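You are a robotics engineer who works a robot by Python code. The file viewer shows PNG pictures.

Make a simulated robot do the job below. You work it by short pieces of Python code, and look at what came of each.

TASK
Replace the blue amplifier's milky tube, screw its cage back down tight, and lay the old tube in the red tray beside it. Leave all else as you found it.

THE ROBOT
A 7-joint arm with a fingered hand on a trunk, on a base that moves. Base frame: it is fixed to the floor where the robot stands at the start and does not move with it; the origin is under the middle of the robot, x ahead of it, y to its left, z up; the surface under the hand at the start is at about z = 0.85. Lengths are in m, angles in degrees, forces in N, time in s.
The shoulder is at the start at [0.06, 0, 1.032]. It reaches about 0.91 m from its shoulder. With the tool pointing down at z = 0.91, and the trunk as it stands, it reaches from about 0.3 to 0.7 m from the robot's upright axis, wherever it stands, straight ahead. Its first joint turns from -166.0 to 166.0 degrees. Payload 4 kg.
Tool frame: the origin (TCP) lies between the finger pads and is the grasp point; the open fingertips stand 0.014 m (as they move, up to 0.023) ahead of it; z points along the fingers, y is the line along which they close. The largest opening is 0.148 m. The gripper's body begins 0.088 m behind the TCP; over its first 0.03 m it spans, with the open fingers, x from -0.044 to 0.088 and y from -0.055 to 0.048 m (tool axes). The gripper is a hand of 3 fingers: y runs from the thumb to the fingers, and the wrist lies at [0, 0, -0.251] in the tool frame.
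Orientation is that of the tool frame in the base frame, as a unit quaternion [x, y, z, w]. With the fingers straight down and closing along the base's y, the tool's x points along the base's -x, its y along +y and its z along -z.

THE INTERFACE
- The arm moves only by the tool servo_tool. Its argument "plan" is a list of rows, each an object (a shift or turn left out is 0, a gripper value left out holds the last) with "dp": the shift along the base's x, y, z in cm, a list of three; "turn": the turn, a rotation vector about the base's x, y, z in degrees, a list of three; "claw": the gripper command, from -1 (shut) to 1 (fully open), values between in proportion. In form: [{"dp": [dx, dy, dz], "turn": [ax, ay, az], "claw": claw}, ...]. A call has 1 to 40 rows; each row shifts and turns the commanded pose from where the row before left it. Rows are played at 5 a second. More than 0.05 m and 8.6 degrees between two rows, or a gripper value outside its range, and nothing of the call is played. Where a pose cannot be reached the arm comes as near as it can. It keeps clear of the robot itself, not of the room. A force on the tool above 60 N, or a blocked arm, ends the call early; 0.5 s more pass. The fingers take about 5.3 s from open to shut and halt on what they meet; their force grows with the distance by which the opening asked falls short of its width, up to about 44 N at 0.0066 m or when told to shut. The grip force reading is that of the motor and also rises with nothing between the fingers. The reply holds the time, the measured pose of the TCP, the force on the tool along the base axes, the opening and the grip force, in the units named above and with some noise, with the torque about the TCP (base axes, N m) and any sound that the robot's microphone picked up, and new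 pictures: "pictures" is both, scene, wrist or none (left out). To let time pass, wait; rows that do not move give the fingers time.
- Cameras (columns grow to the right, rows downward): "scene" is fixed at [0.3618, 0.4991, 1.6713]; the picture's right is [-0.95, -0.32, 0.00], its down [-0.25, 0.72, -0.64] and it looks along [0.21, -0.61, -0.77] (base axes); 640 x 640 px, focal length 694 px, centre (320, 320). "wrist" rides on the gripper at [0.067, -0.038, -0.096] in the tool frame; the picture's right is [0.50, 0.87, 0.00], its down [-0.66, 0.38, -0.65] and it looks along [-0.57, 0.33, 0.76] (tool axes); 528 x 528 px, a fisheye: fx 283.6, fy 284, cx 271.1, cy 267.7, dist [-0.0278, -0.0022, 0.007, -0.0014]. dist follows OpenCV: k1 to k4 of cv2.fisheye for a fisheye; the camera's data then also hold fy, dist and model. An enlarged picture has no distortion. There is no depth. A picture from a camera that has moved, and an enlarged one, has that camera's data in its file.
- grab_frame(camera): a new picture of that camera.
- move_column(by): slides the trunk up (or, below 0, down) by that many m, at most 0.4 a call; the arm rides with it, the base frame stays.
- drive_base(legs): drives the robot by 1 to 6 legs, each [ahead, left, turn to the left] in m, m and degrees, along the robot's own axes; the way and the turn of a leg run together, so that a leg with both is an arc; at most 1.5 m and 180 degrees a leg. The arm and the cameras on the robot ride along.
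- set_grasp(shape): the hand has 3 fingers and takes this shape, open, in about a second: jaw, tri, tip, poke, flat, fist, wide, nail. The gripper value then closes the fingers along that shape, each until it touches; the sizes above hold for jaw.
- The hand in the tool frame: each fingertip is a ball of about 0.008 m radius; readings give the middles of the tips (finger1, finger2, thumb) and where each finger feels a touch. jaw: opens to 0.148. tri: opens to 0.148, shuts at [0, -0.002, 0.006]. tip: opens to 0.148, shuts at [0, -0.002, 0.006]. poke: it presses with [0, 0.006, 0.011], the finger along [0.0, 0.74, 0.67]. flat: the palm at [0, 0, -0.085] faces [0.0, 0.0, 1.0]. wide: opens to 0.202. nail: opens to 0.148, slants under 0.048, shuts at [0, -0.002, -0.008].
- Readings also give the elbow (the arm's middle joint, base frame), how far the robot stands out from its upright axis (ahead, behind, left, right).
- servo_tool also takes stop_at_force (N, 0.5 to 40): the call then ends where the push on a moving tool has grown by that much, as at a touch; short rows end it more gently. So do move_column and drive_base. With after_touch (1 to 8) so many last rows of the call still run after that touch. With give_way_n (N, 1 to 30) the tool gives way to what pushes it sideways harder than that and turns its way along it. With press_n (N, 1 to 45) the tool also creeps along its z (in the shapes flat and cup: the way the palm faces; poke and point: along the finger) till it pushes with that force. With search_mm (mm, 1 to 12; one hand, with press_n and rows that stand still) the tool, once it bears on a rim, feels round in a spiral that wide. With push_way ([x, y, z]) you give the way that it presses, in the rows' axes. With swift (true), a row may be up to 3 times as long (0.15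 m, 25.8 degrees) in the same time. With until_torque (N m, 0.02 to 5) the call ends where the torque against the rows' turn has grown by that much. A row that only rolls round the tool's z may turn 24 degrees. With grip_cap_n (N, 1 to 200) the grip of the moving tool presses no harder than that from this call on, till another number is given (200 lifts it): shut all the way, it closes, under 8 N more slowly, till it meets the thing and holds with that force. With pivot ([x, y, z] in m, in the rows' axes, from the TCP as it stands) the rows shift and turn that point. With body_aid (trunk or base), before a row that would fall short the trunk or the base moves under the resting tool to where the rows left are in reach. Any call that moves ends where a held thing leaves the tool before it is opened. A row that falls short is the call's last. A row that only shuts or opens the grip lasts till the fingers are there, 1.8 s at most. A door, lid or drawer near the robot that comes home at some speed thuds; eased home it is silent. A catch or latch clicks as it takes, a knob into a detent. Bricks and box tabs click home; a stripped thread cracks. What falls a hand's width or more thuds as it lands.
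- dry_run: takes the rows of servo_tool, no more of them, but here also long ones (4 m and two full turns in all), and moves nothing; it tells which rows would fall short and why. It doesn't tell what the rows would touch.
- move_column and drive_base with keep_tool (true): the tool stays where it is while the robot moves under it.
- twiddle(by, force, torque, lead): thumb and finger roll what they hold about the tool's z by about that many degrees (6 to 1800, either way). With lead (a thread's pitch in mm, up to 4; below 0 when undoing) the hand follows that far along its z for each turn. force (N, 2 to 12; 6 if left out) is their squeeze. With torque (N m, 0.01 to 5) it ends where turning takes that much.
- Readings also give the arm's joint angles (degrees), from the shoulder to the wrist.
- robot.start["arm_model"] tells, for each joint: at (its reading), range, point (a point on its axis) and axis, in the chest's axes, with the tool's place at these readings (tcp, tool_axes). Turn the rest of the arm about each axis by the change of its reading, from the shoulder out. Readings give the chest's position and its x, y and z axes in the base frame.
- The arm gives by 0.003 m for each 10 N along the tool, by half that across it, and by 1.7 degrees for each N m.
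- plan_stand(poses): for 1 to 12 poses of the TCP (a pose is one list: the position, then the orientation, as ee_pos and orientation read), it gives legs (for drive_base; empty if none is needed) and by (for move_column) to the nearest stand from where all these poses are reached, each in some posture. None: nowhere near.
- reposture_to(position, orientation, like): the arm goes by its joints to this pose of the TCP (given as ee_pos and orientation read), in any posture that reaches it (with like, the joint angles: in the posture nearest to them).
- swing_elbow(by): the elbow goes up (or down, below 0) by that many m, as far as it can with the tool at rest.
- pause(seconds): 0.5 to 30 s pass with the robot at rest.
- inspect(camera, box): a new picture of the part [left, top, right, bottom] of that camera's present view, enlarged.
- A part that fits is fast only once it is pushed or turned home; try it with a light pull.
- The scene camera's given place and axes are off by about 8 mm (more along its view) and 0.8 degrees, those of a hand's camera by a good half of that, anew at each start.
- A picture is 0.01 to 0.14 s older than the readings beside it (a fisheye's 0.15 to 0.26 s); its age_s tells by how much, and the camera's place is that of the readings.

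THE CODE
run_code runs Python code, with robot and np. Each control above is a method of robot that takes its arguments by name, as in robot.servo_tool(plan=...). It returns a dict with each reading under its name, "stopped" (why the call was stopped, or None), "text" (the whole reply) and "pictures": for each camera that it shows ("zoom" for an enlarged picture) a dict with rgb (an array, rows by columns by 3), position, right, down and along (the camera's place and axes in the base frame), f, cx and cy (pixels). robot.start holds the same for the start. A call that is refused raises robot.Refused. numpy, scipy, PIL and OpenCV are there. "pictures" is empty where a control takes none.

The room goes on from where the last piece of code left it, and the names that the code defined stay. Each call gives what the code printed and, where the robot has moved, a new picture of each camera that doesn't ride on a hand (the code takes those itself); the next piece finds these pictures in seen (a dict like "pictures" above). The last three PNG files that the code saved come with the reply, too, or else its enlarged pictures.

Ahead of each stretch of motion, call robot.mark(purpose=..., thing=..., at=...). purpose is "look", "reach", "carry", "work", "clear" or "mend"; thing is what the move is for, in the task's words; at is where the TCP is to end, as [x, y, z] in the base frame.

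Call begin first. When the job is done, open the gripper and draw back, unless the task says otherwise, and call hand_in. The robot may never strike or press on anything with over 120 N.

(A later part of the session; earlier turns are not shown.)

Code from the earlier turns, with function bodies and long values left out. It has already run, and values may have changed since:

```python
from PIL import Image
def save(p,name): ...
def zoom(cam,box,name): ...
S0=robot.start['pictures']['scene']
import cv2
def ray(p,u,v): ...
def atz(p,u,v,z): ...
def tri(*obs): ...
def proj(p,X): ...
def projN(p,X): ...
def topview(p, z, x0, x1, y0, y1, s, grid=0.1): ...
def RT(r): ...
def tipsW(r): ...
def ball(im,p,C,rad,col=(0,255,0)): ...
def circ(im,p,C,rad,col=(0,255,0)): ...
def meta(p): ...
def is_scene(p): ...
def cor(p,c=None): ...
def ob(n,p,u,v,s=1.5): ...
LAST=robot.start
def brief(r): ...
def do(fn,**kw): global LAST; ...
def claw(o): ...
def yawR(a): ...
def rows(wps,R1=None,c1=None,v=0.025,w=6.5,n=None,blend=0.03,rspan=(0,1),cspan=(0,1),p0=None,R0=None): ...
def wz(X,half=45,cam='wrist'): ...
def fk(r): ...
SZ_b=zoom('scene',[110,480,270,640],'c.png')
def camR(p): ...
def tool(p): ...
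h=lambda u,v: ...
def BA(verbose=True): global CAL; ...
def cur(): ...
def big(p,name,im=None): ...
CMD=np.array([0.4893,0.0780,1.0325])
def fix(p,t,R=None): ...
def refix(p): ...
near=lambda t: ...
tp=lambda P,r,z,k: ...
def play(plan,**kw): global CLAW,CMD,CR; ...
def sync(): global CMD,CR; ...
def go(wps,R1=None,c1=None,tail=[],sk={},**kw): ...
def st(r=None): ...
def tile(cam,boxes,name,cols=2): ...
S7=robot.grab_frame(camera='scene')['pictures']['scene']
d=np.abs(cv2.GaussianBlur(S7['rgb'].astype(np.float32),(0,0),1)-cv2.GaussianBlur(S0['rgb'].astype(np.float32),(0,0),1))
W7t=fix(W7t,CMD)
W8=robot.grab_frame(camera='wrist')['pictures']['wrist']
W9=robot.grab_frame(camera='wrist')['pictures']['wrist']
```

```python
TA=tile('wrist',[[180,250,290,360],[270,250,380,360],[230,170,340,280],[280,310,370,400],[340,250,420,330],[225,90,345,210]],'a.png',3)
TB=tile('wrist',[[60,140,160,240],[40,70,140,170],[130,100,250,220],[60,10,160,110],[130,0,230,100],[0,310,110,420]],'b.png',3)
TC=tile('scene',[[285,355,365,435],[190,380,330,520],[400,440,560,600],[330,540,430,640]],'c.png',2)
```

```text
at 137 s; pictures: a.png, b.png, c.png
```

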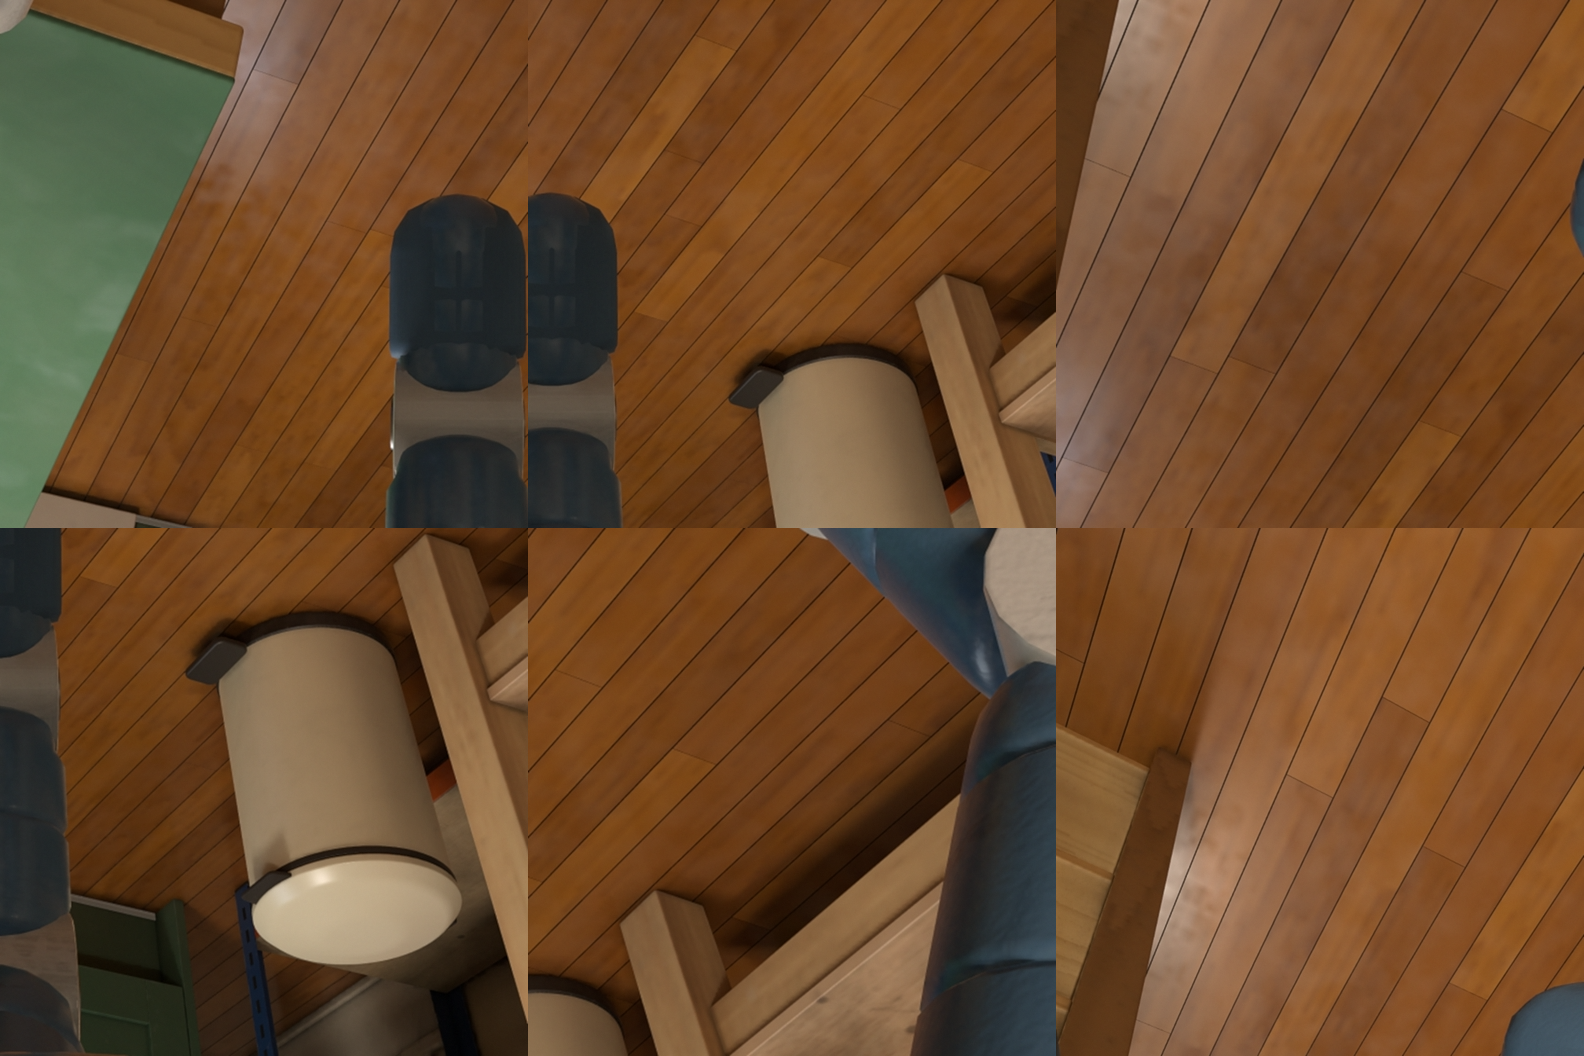

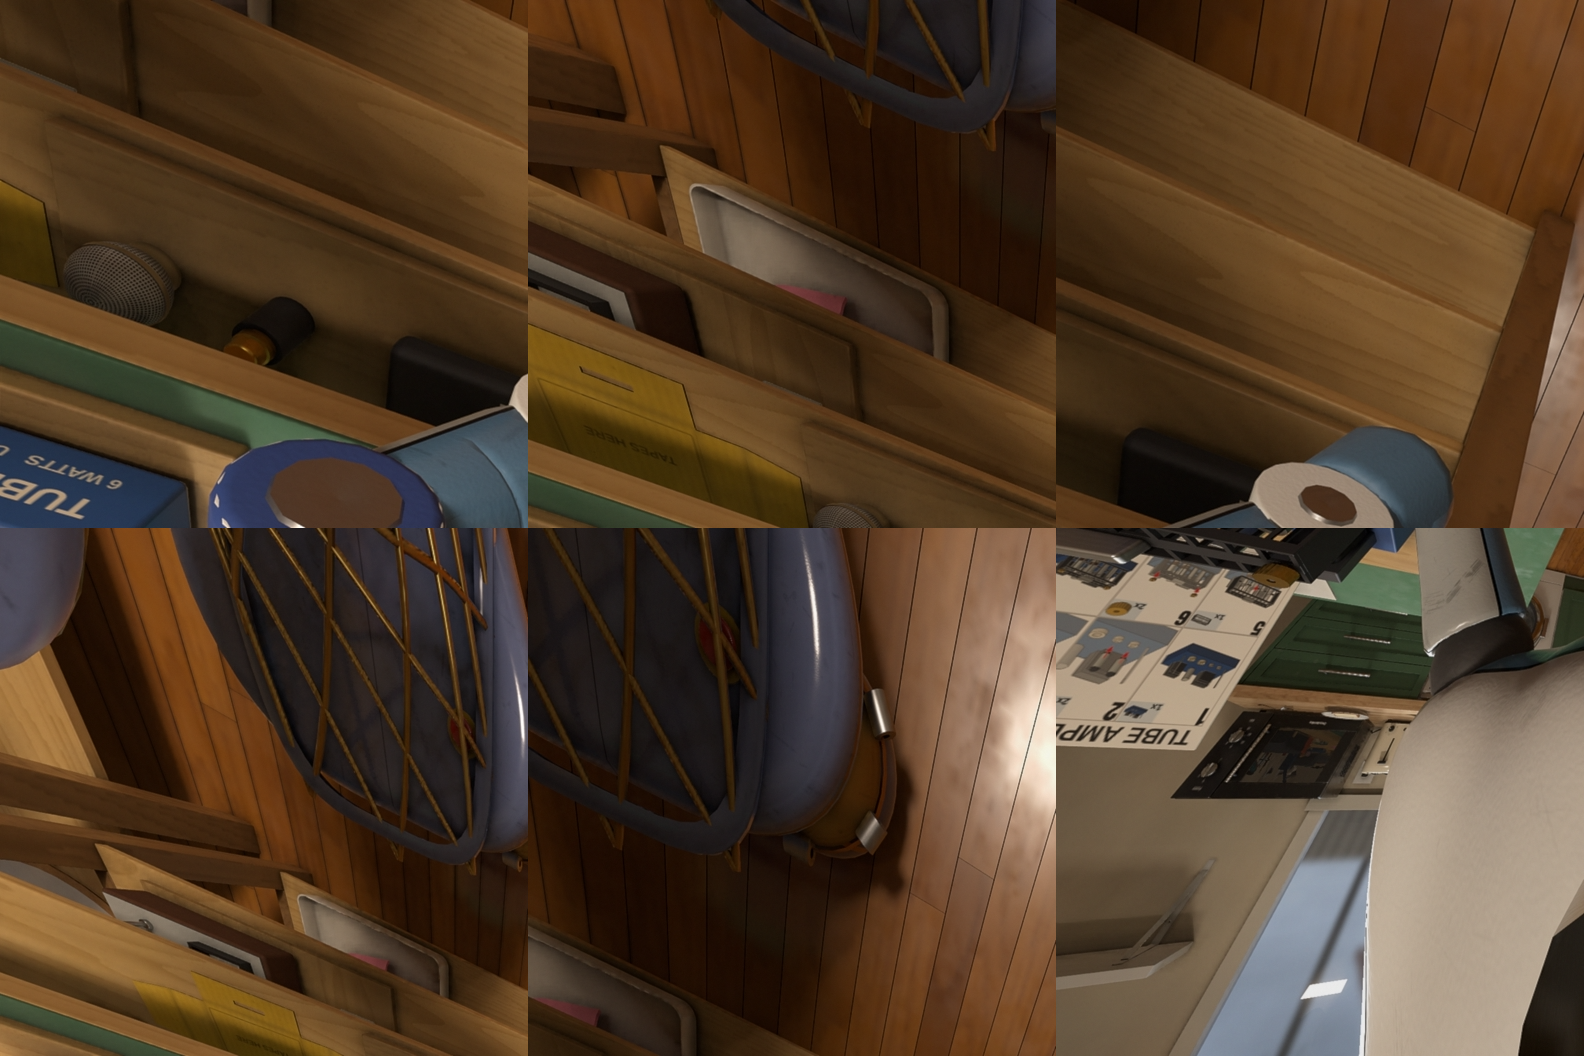

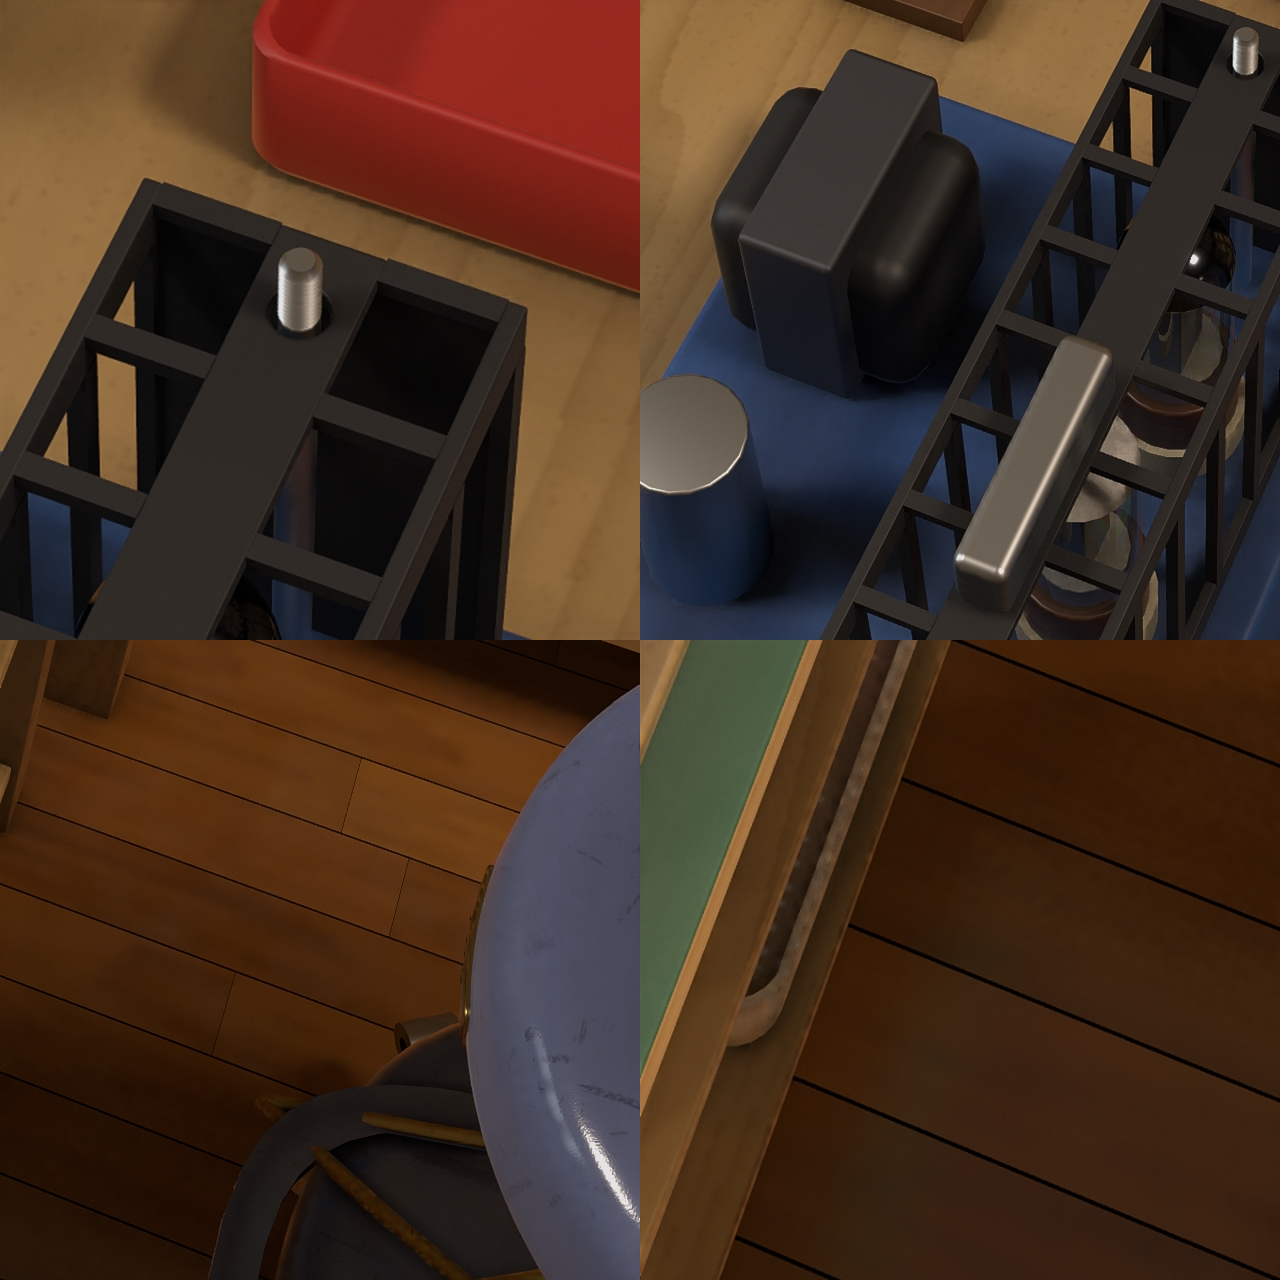

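```python
NB=atz(cor(SZ_b),438,472,1.0315);print(NB)
sync()
robot.mark(purpose='reach',thing='second cage nut',at=[NB[0],NB[1],1.035])
r=go([[0.31,0.42,1.085]],R1=yawR(-125),w=8.2,c1=claw(0.055));st()
W10=robot.grab_frame(camera='wrist')['pictures']['wrist'];big(W10,'a.png')
Image.fromarray(topview(cor(W10),0.0,-1.6,1.4,-1.6,1.4,0.003,0.2)).save('b.png')
```

```text
[0.5036 0.3223 1.0315]
time: 141.3; ee_pos: [0.3127, 0.4213, 1.0858]; wrist_force: [-0.4, 0.4, -0.4]; wrist_torque: [0.0, -0.01, 0.02]; opening: 0.0541; finger_force: 0.1; fingertips: [[0.0307, 0.0177, 0.0062], [-0.0314, 0.0181, 0.0061], [-0.0004, -0.0355, 0.0058]]; joint angles: [-56.2, 22.8, 4.1, 72.2, -1.6, 84.8, 95.2]; joints allow a turn about the tool's z of: [80.0, -300.0]
  cam [0.3129 0.4218 1.0849] fk [0.3123 0.4203 1.0853] CMD [0.31  0.42  1.085] rot [   0.32    0.2  -125.04] chest z 1.0321
at 141 s; pictures: scene, a.png, b.png
```

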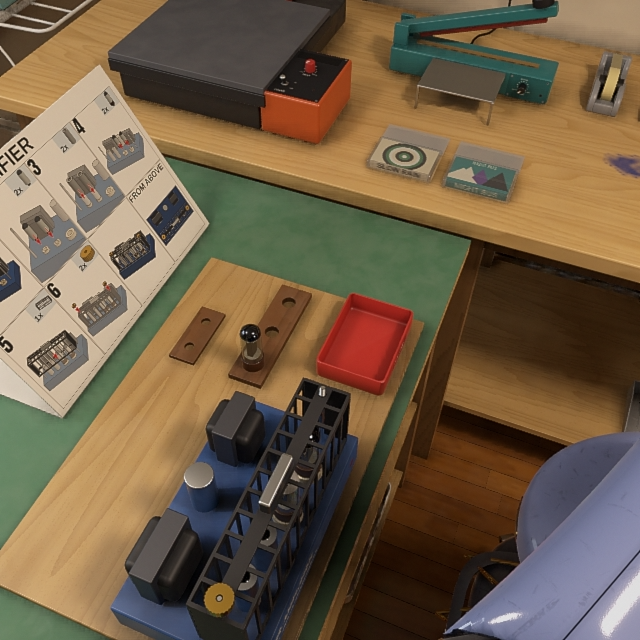

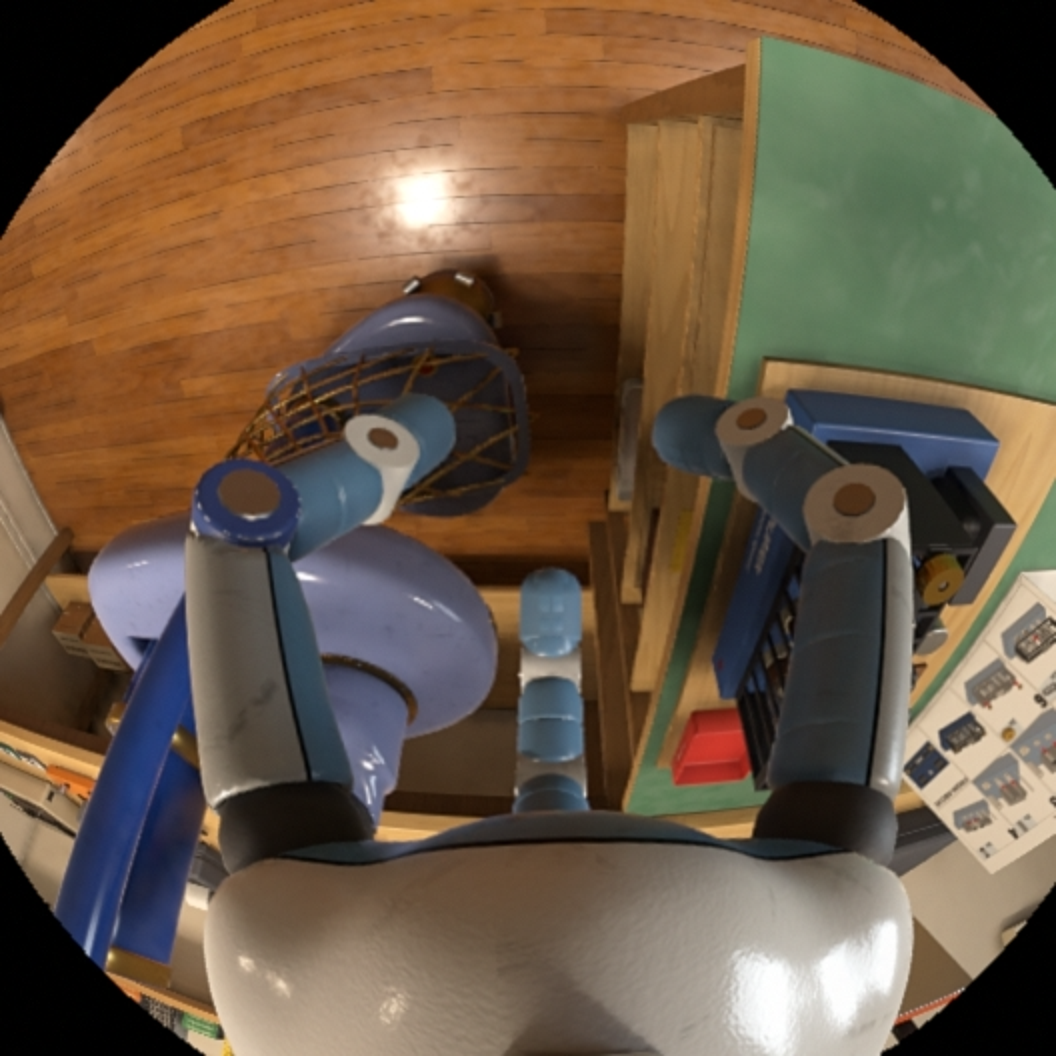

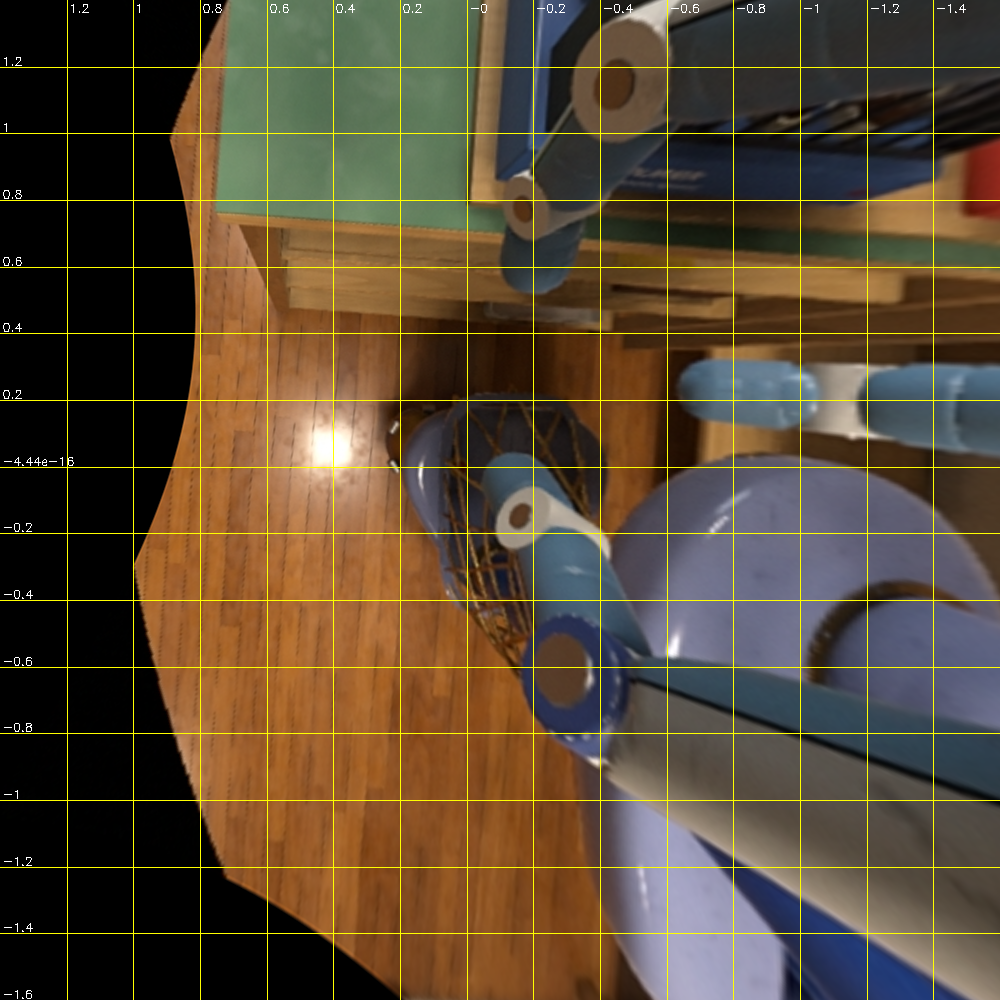

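```python
TA=tile('wrist',[[10,190,120,300],[60,130,170,240],[110,140,210,240],[180,120,280,220],[215,200,315,300],[0,110,100,210]],'c.png',3)
sync()
r=go([[0.46,0.345,1.08],[NB[0],NB[1],1.056]],R1=yawR(-183.35),w=8.2,c1=claw(0.04));st()
p=wz([NB[0],NB[1],1.035],80);im=p['rgb'].copy();W11n=p;R11=LAST
circ(im,cor(fix(p,CMD)),NB,0.013);big(p,'a.png',im)
W11=robot.grab_frame(camera='wrist')['pictures']['wrist'];big(W11,'b.png')
```

```text
time: 144.2; ee_pos: [0.5015, 0.3228, 1.056]; wrist_force: [-0.2, -0.6, -0.4]; wrist_torque: [0.02, -0.02, 0.01]; opening: 0.0403; finger_force: 0.1; fingertips: [[0.0246, 0.0139, 0.0061], [-0.0249, 0.0139, 0.0054], [-0.0006, -0.0278, 0.0062]]; joint angles: [-41.5, 35.1, -10.2, 58.2, 6.0, 87.3, 125.9]; joints allow a turn about the tool's z of: [50.0, -320.0]
  cam [0.5033 0.3233 1.055 ] fk [0.501  0.3225 1.0553] CMD [0.5036 0.3223 1.056 ] rot [  0.34   0.08 176.94] chest z 1.0321
at 144 s; pictures: scene, c.png, a.png, b.png
```

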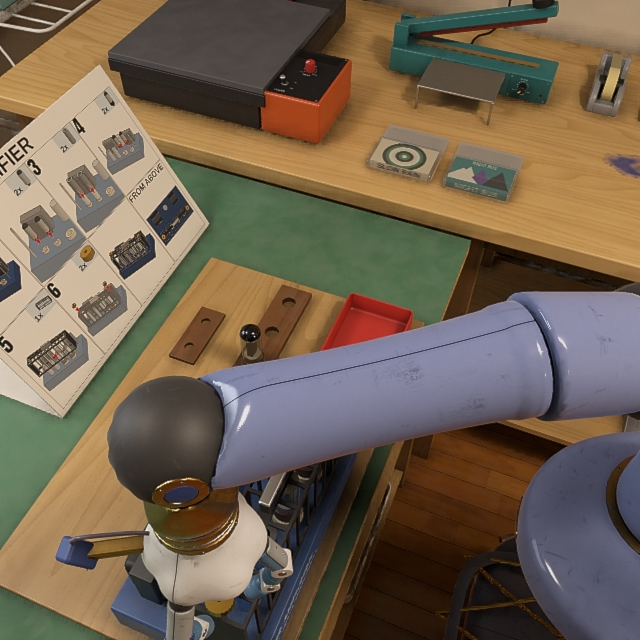

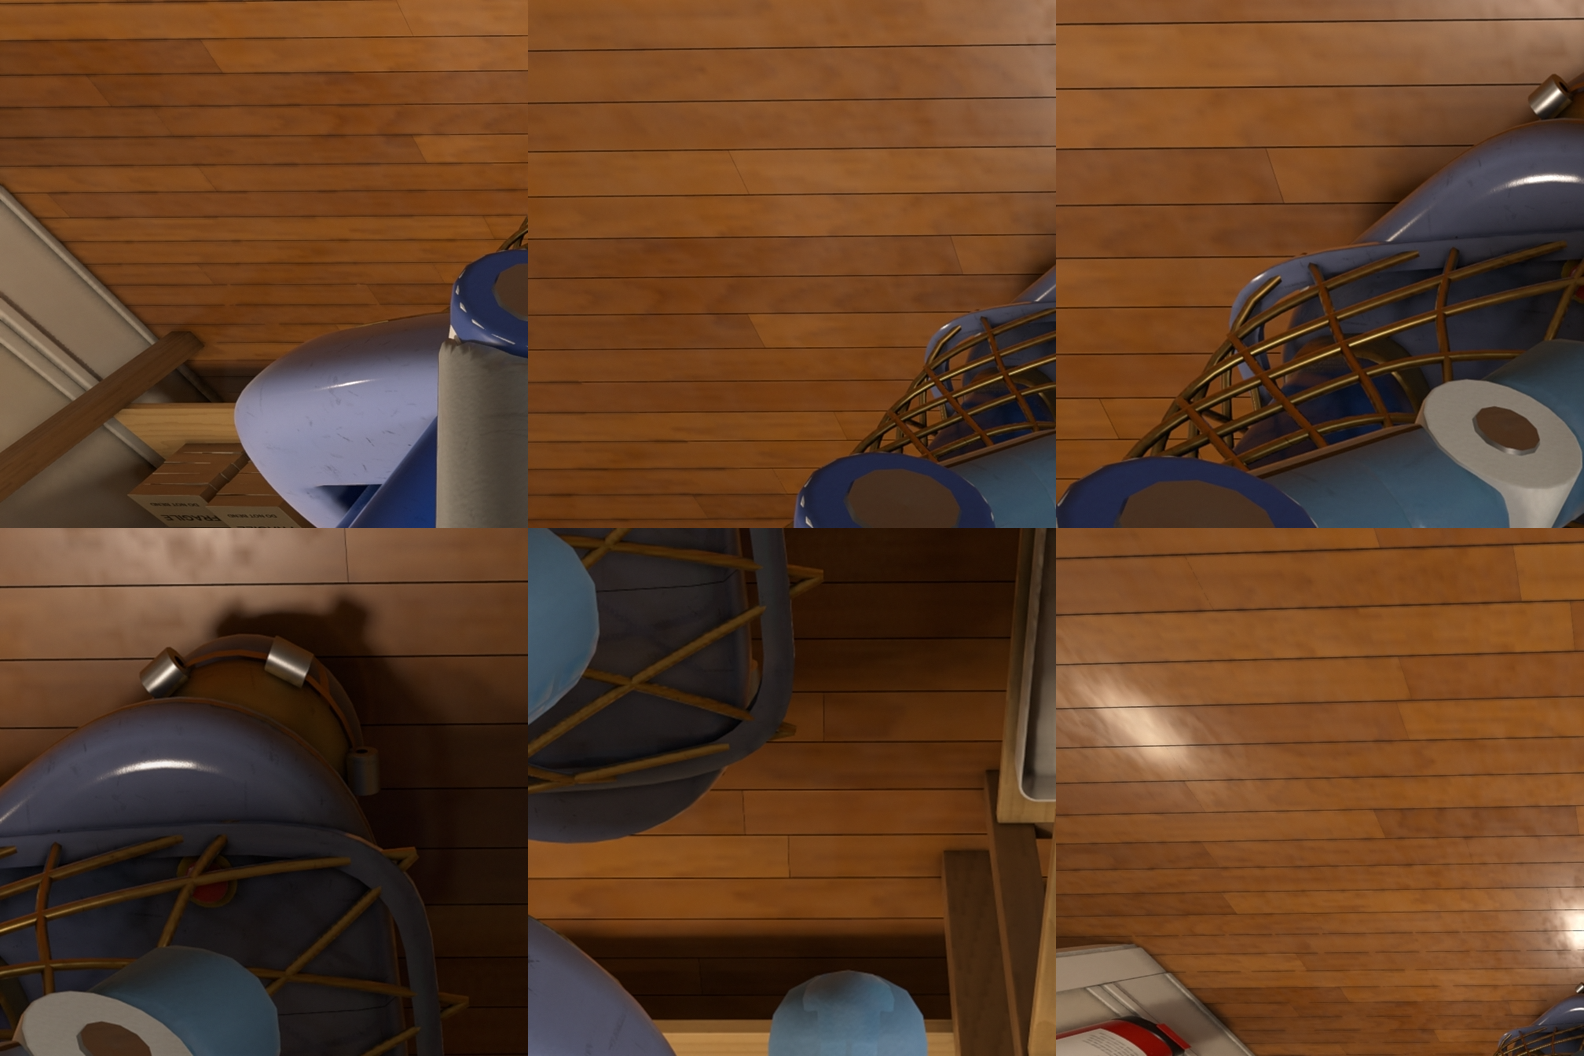

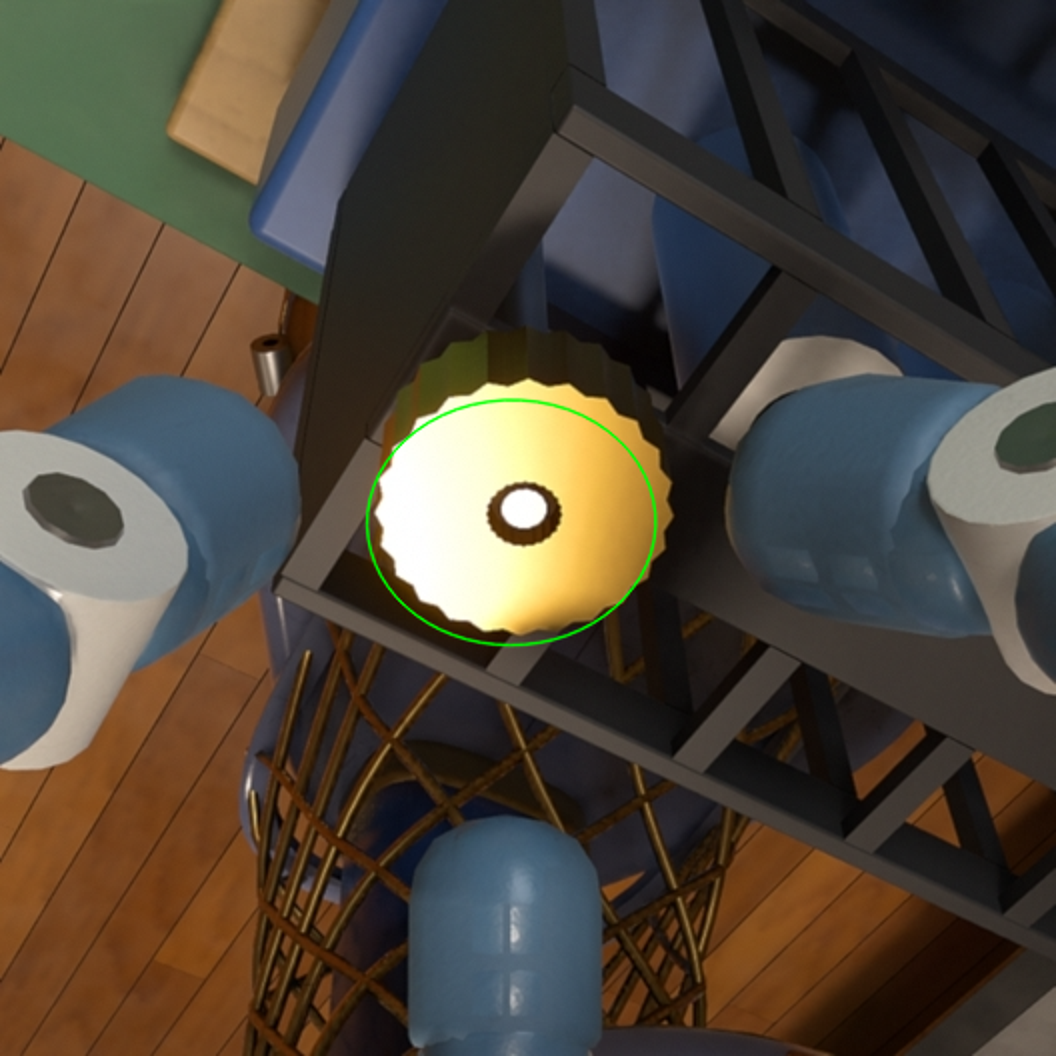

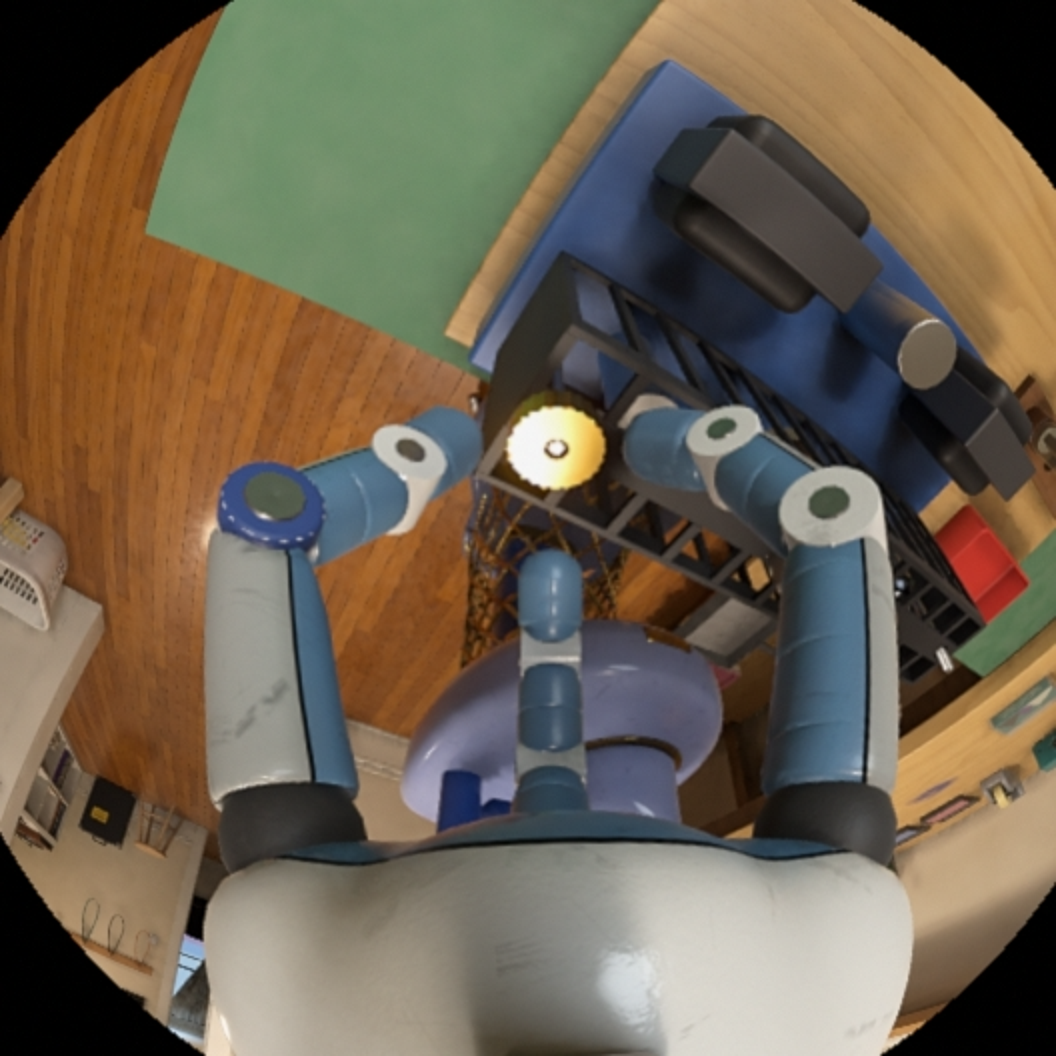

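```python
sync();W11f=fix(W11n,CMD);print(CMD)
W11b=fix(robot.inspect(camera='wrist',box=[320,40,480,200])['pictures']['zoom'],CMD);big(W11b,'b.png')
W11c=fix(robot.inspect(camera='wrist',box=[440,280,520,360])['pictures']['zoom'],CMD);big(W11c,'c.png')
ob('nutB',SZ_b,438,472);ob('nutB',W11f,*h(524,513),1.5)
ob('cagec3',SZ_b,306,499);ob('cagec3',W11f,*h(574,108),2.5);ob('cagec4',SZ_b,545,602);ob('cagec4',W11f,*h(274,595),2)
nb=atz(cor(W11f),*h(524,513),1.0315);print(nb, tri((cor(SZ_b),438,472),(cor(W11f),*h(524,513))))
r=go([[nb[0],nb[1],1.0352]],n=5,sk=dict(stop_at_force=3));st()
p=wz([nb[0],nb[1],1.03],70);im=p['rgb'].copy();W12n=fix(p,CMD)
circ(im,cor(W12n),[CMD[0],CMD[1],1.0315],0.013);big(p,'a.png',im)
```

```text
[0.5017 0.3228 1.0554]
[0.5041 0.3227 1.0315] (array([0.5037, 0.3223, 1.0309]), [0.00018121138830402557, 0.00018121138830401305])
time: 145.7; ee_pos: [0.505, 0.3215, 1.0347]; wrist_force: [0.2, -0.6, 0.2]; wrist_torque: [0.03, -0.01, 0.01]; opening: 0.0403; finger_force: 0.1; fingertips: [[0.0246, 0.0139, 0.0061], [-0.0249, 0.0139, 0.0054], [-0.0006, -0.0278, 0.0062]]; joint angles: [-41.3, 35.6, -10.1, 61.1, 6.0, 83.9, 125.4]; joints allow a turn about the tool's z of: [50.0, -320.0]
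  cam [0.5062 0.3219 1.0344] fk [0.5049 0.3215 1.0343] CMD [0.5041 0.3227 1.0352] rot [  0.21   0.06 176.99] chest z 1.0321
at 146 s; pictures: scene, b.png, c.png, a.png
```

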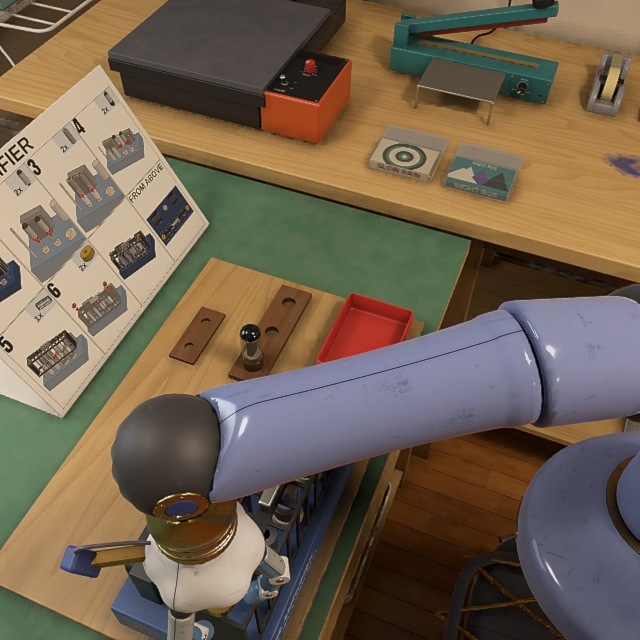

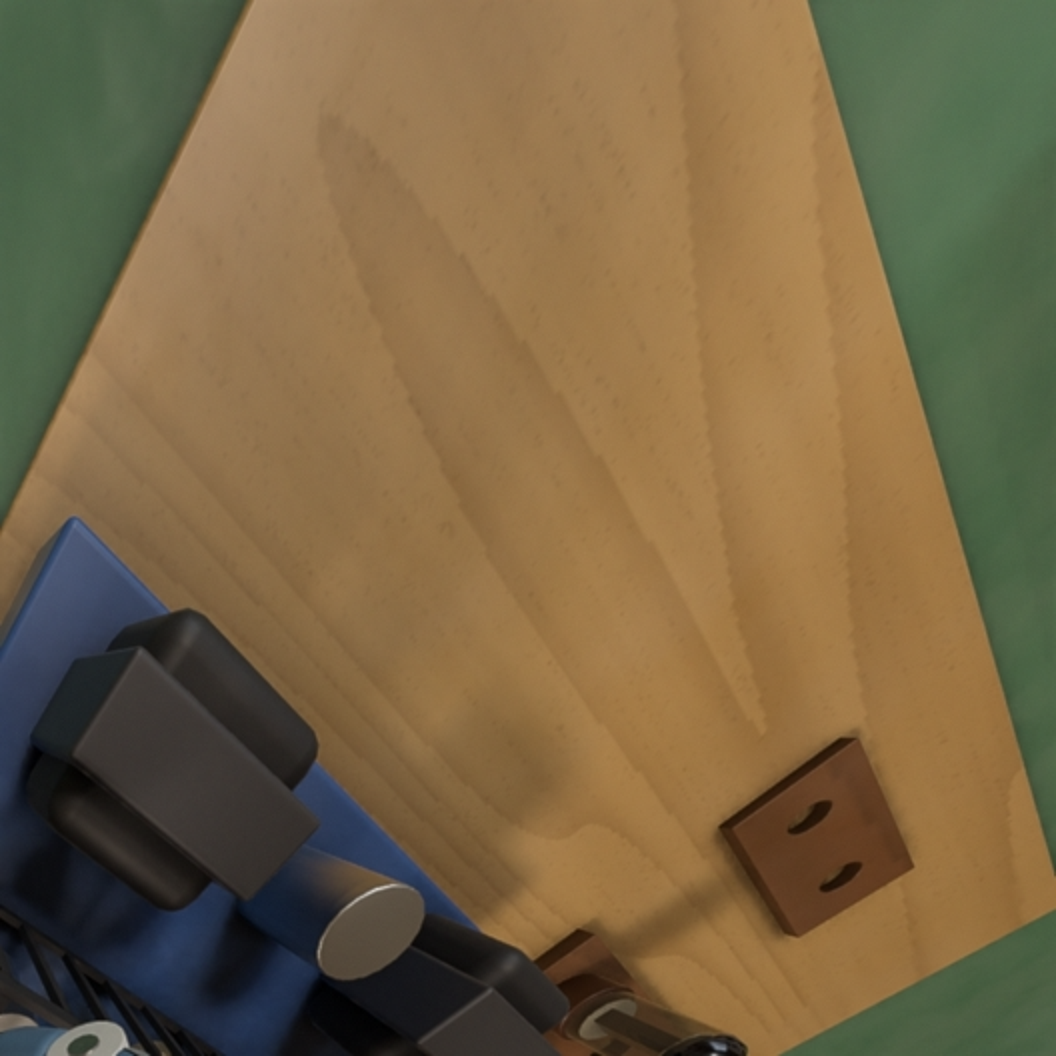

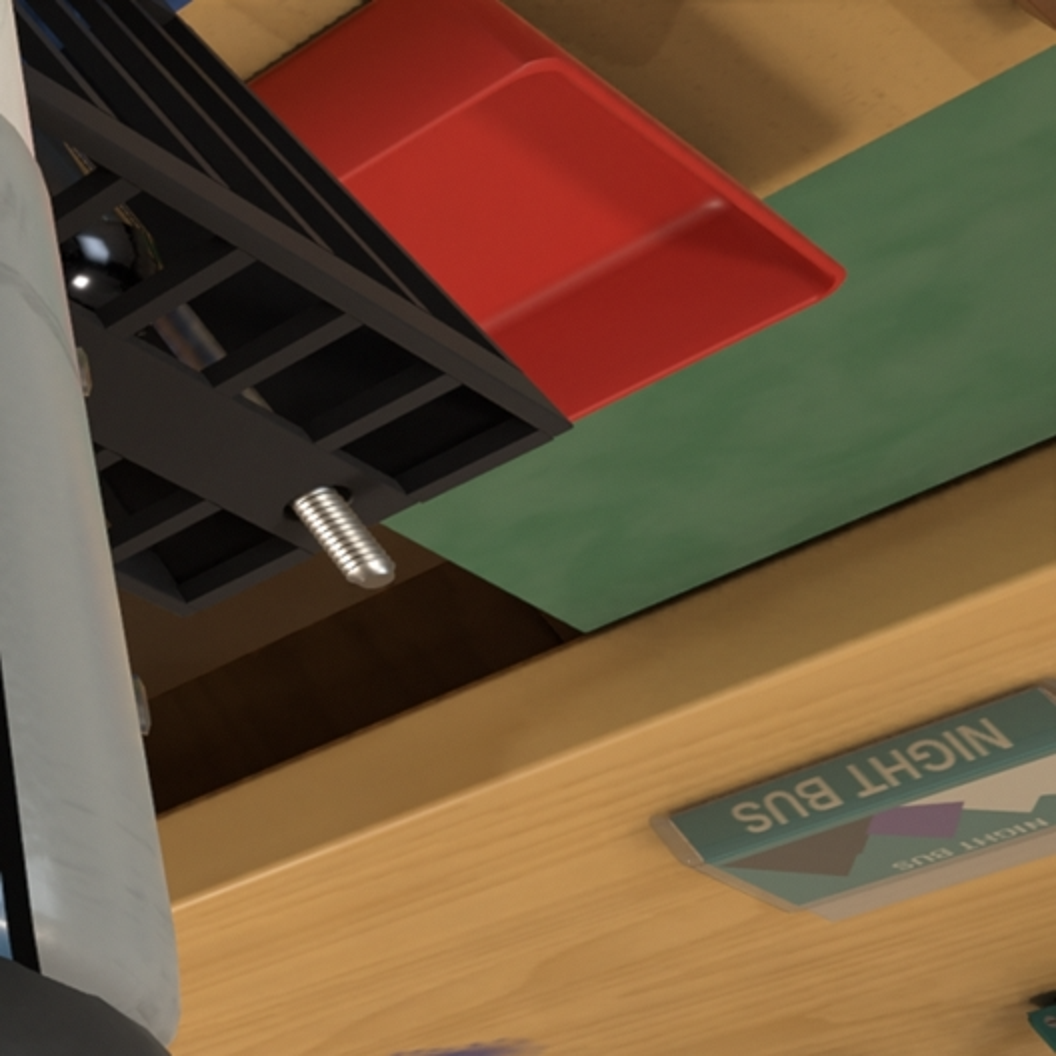

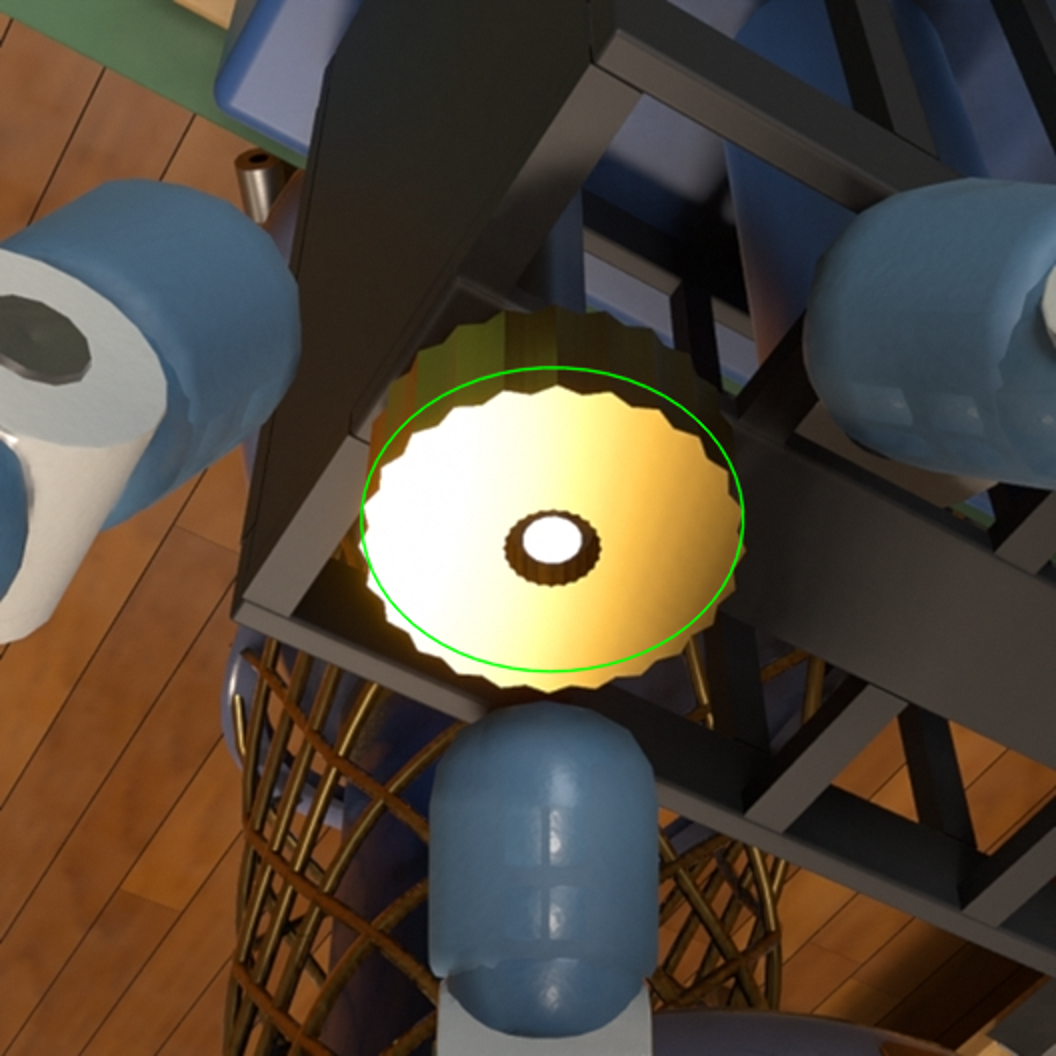

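```python
robot.mark(purpose='work',thing='unscrew the second cage nut',at=[0.504,0.3222,1.04])
r=play([{'dp':[-0.1,-0.01,0.05],'claw':claw(0.033)}]);st()
r=do('twiddle',by=-1080,lead=-1.0);sync();st()
p=wz([0.504,0.3222,1.033],70);im=p['rgb'].copy();W13n=fix(p,CMD)
circ(im,cor(W13n),[CMD[0],CMD[1],1.0345],0.013);big(p,'a.png',im)
```

```text
time: 146.4; ee_pos: [0.5041, 0.3209, 1.0352]; wrist_force: [-0.5, 0.4, 0.0]; wrist_torque: [-0.02, -0.03, 0.0]; opening: 0.0313; finger_force: 6.1; fingertips: [[0.0166, 0.0093, 0.003], [-0.0143, 0.0093, 0.0031], [-0.0001, -0.0194, 0.0039]]; touch: [[0.0094, 0.0065, 0.0046], [-0.0106, 0.006, 0.0041], [-0.0002, -0.0145, 0.0043]]; joint angles: [-41.5, 35.2, -10.2, 61.6, 6.0, 83.8, 125.5]; joints allow a turn about the tool's z of: [50.0, -320.0]
  cam [0.5039 0.3226 1.0351] fk [0.5032 0.3213 1.0352] CMD [0.5031 0.3226 1.0357] rot [  0.13   0.   177.03] chest z 1.0321
time: 214.8; ee_pos: [0.5064, 0.3213, 1.0375]; wrist_force: [-0.1, 0.5, 0.0]; mean force: [-0.23, -0.34, -0.09]; wrist_torque: [-0.01, 0.01, 0.02]; opening: 0.0391; finger_force: 0.1; fingertips: [[0.0243, 0.0139, 0.0065], [-0.024, 0.0128, 0.0063], [0.0003, -0.0278, 0.0058]]; joint angles: [-25.4, 36.7, 19.0, 59.7, -10.5, 85.6, -45.2]; fingers rolled: -1080.0; strokes: 7
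  cam [0.505  0.3228 1.039 ] fk [0.5052 0.3218 1.0385] CMD [0.5055 0.3219 1.0384] rot [ 0.38  0.84 -3.02] chest z 1.0321
at 215 s; pictures: scene, a.png
```

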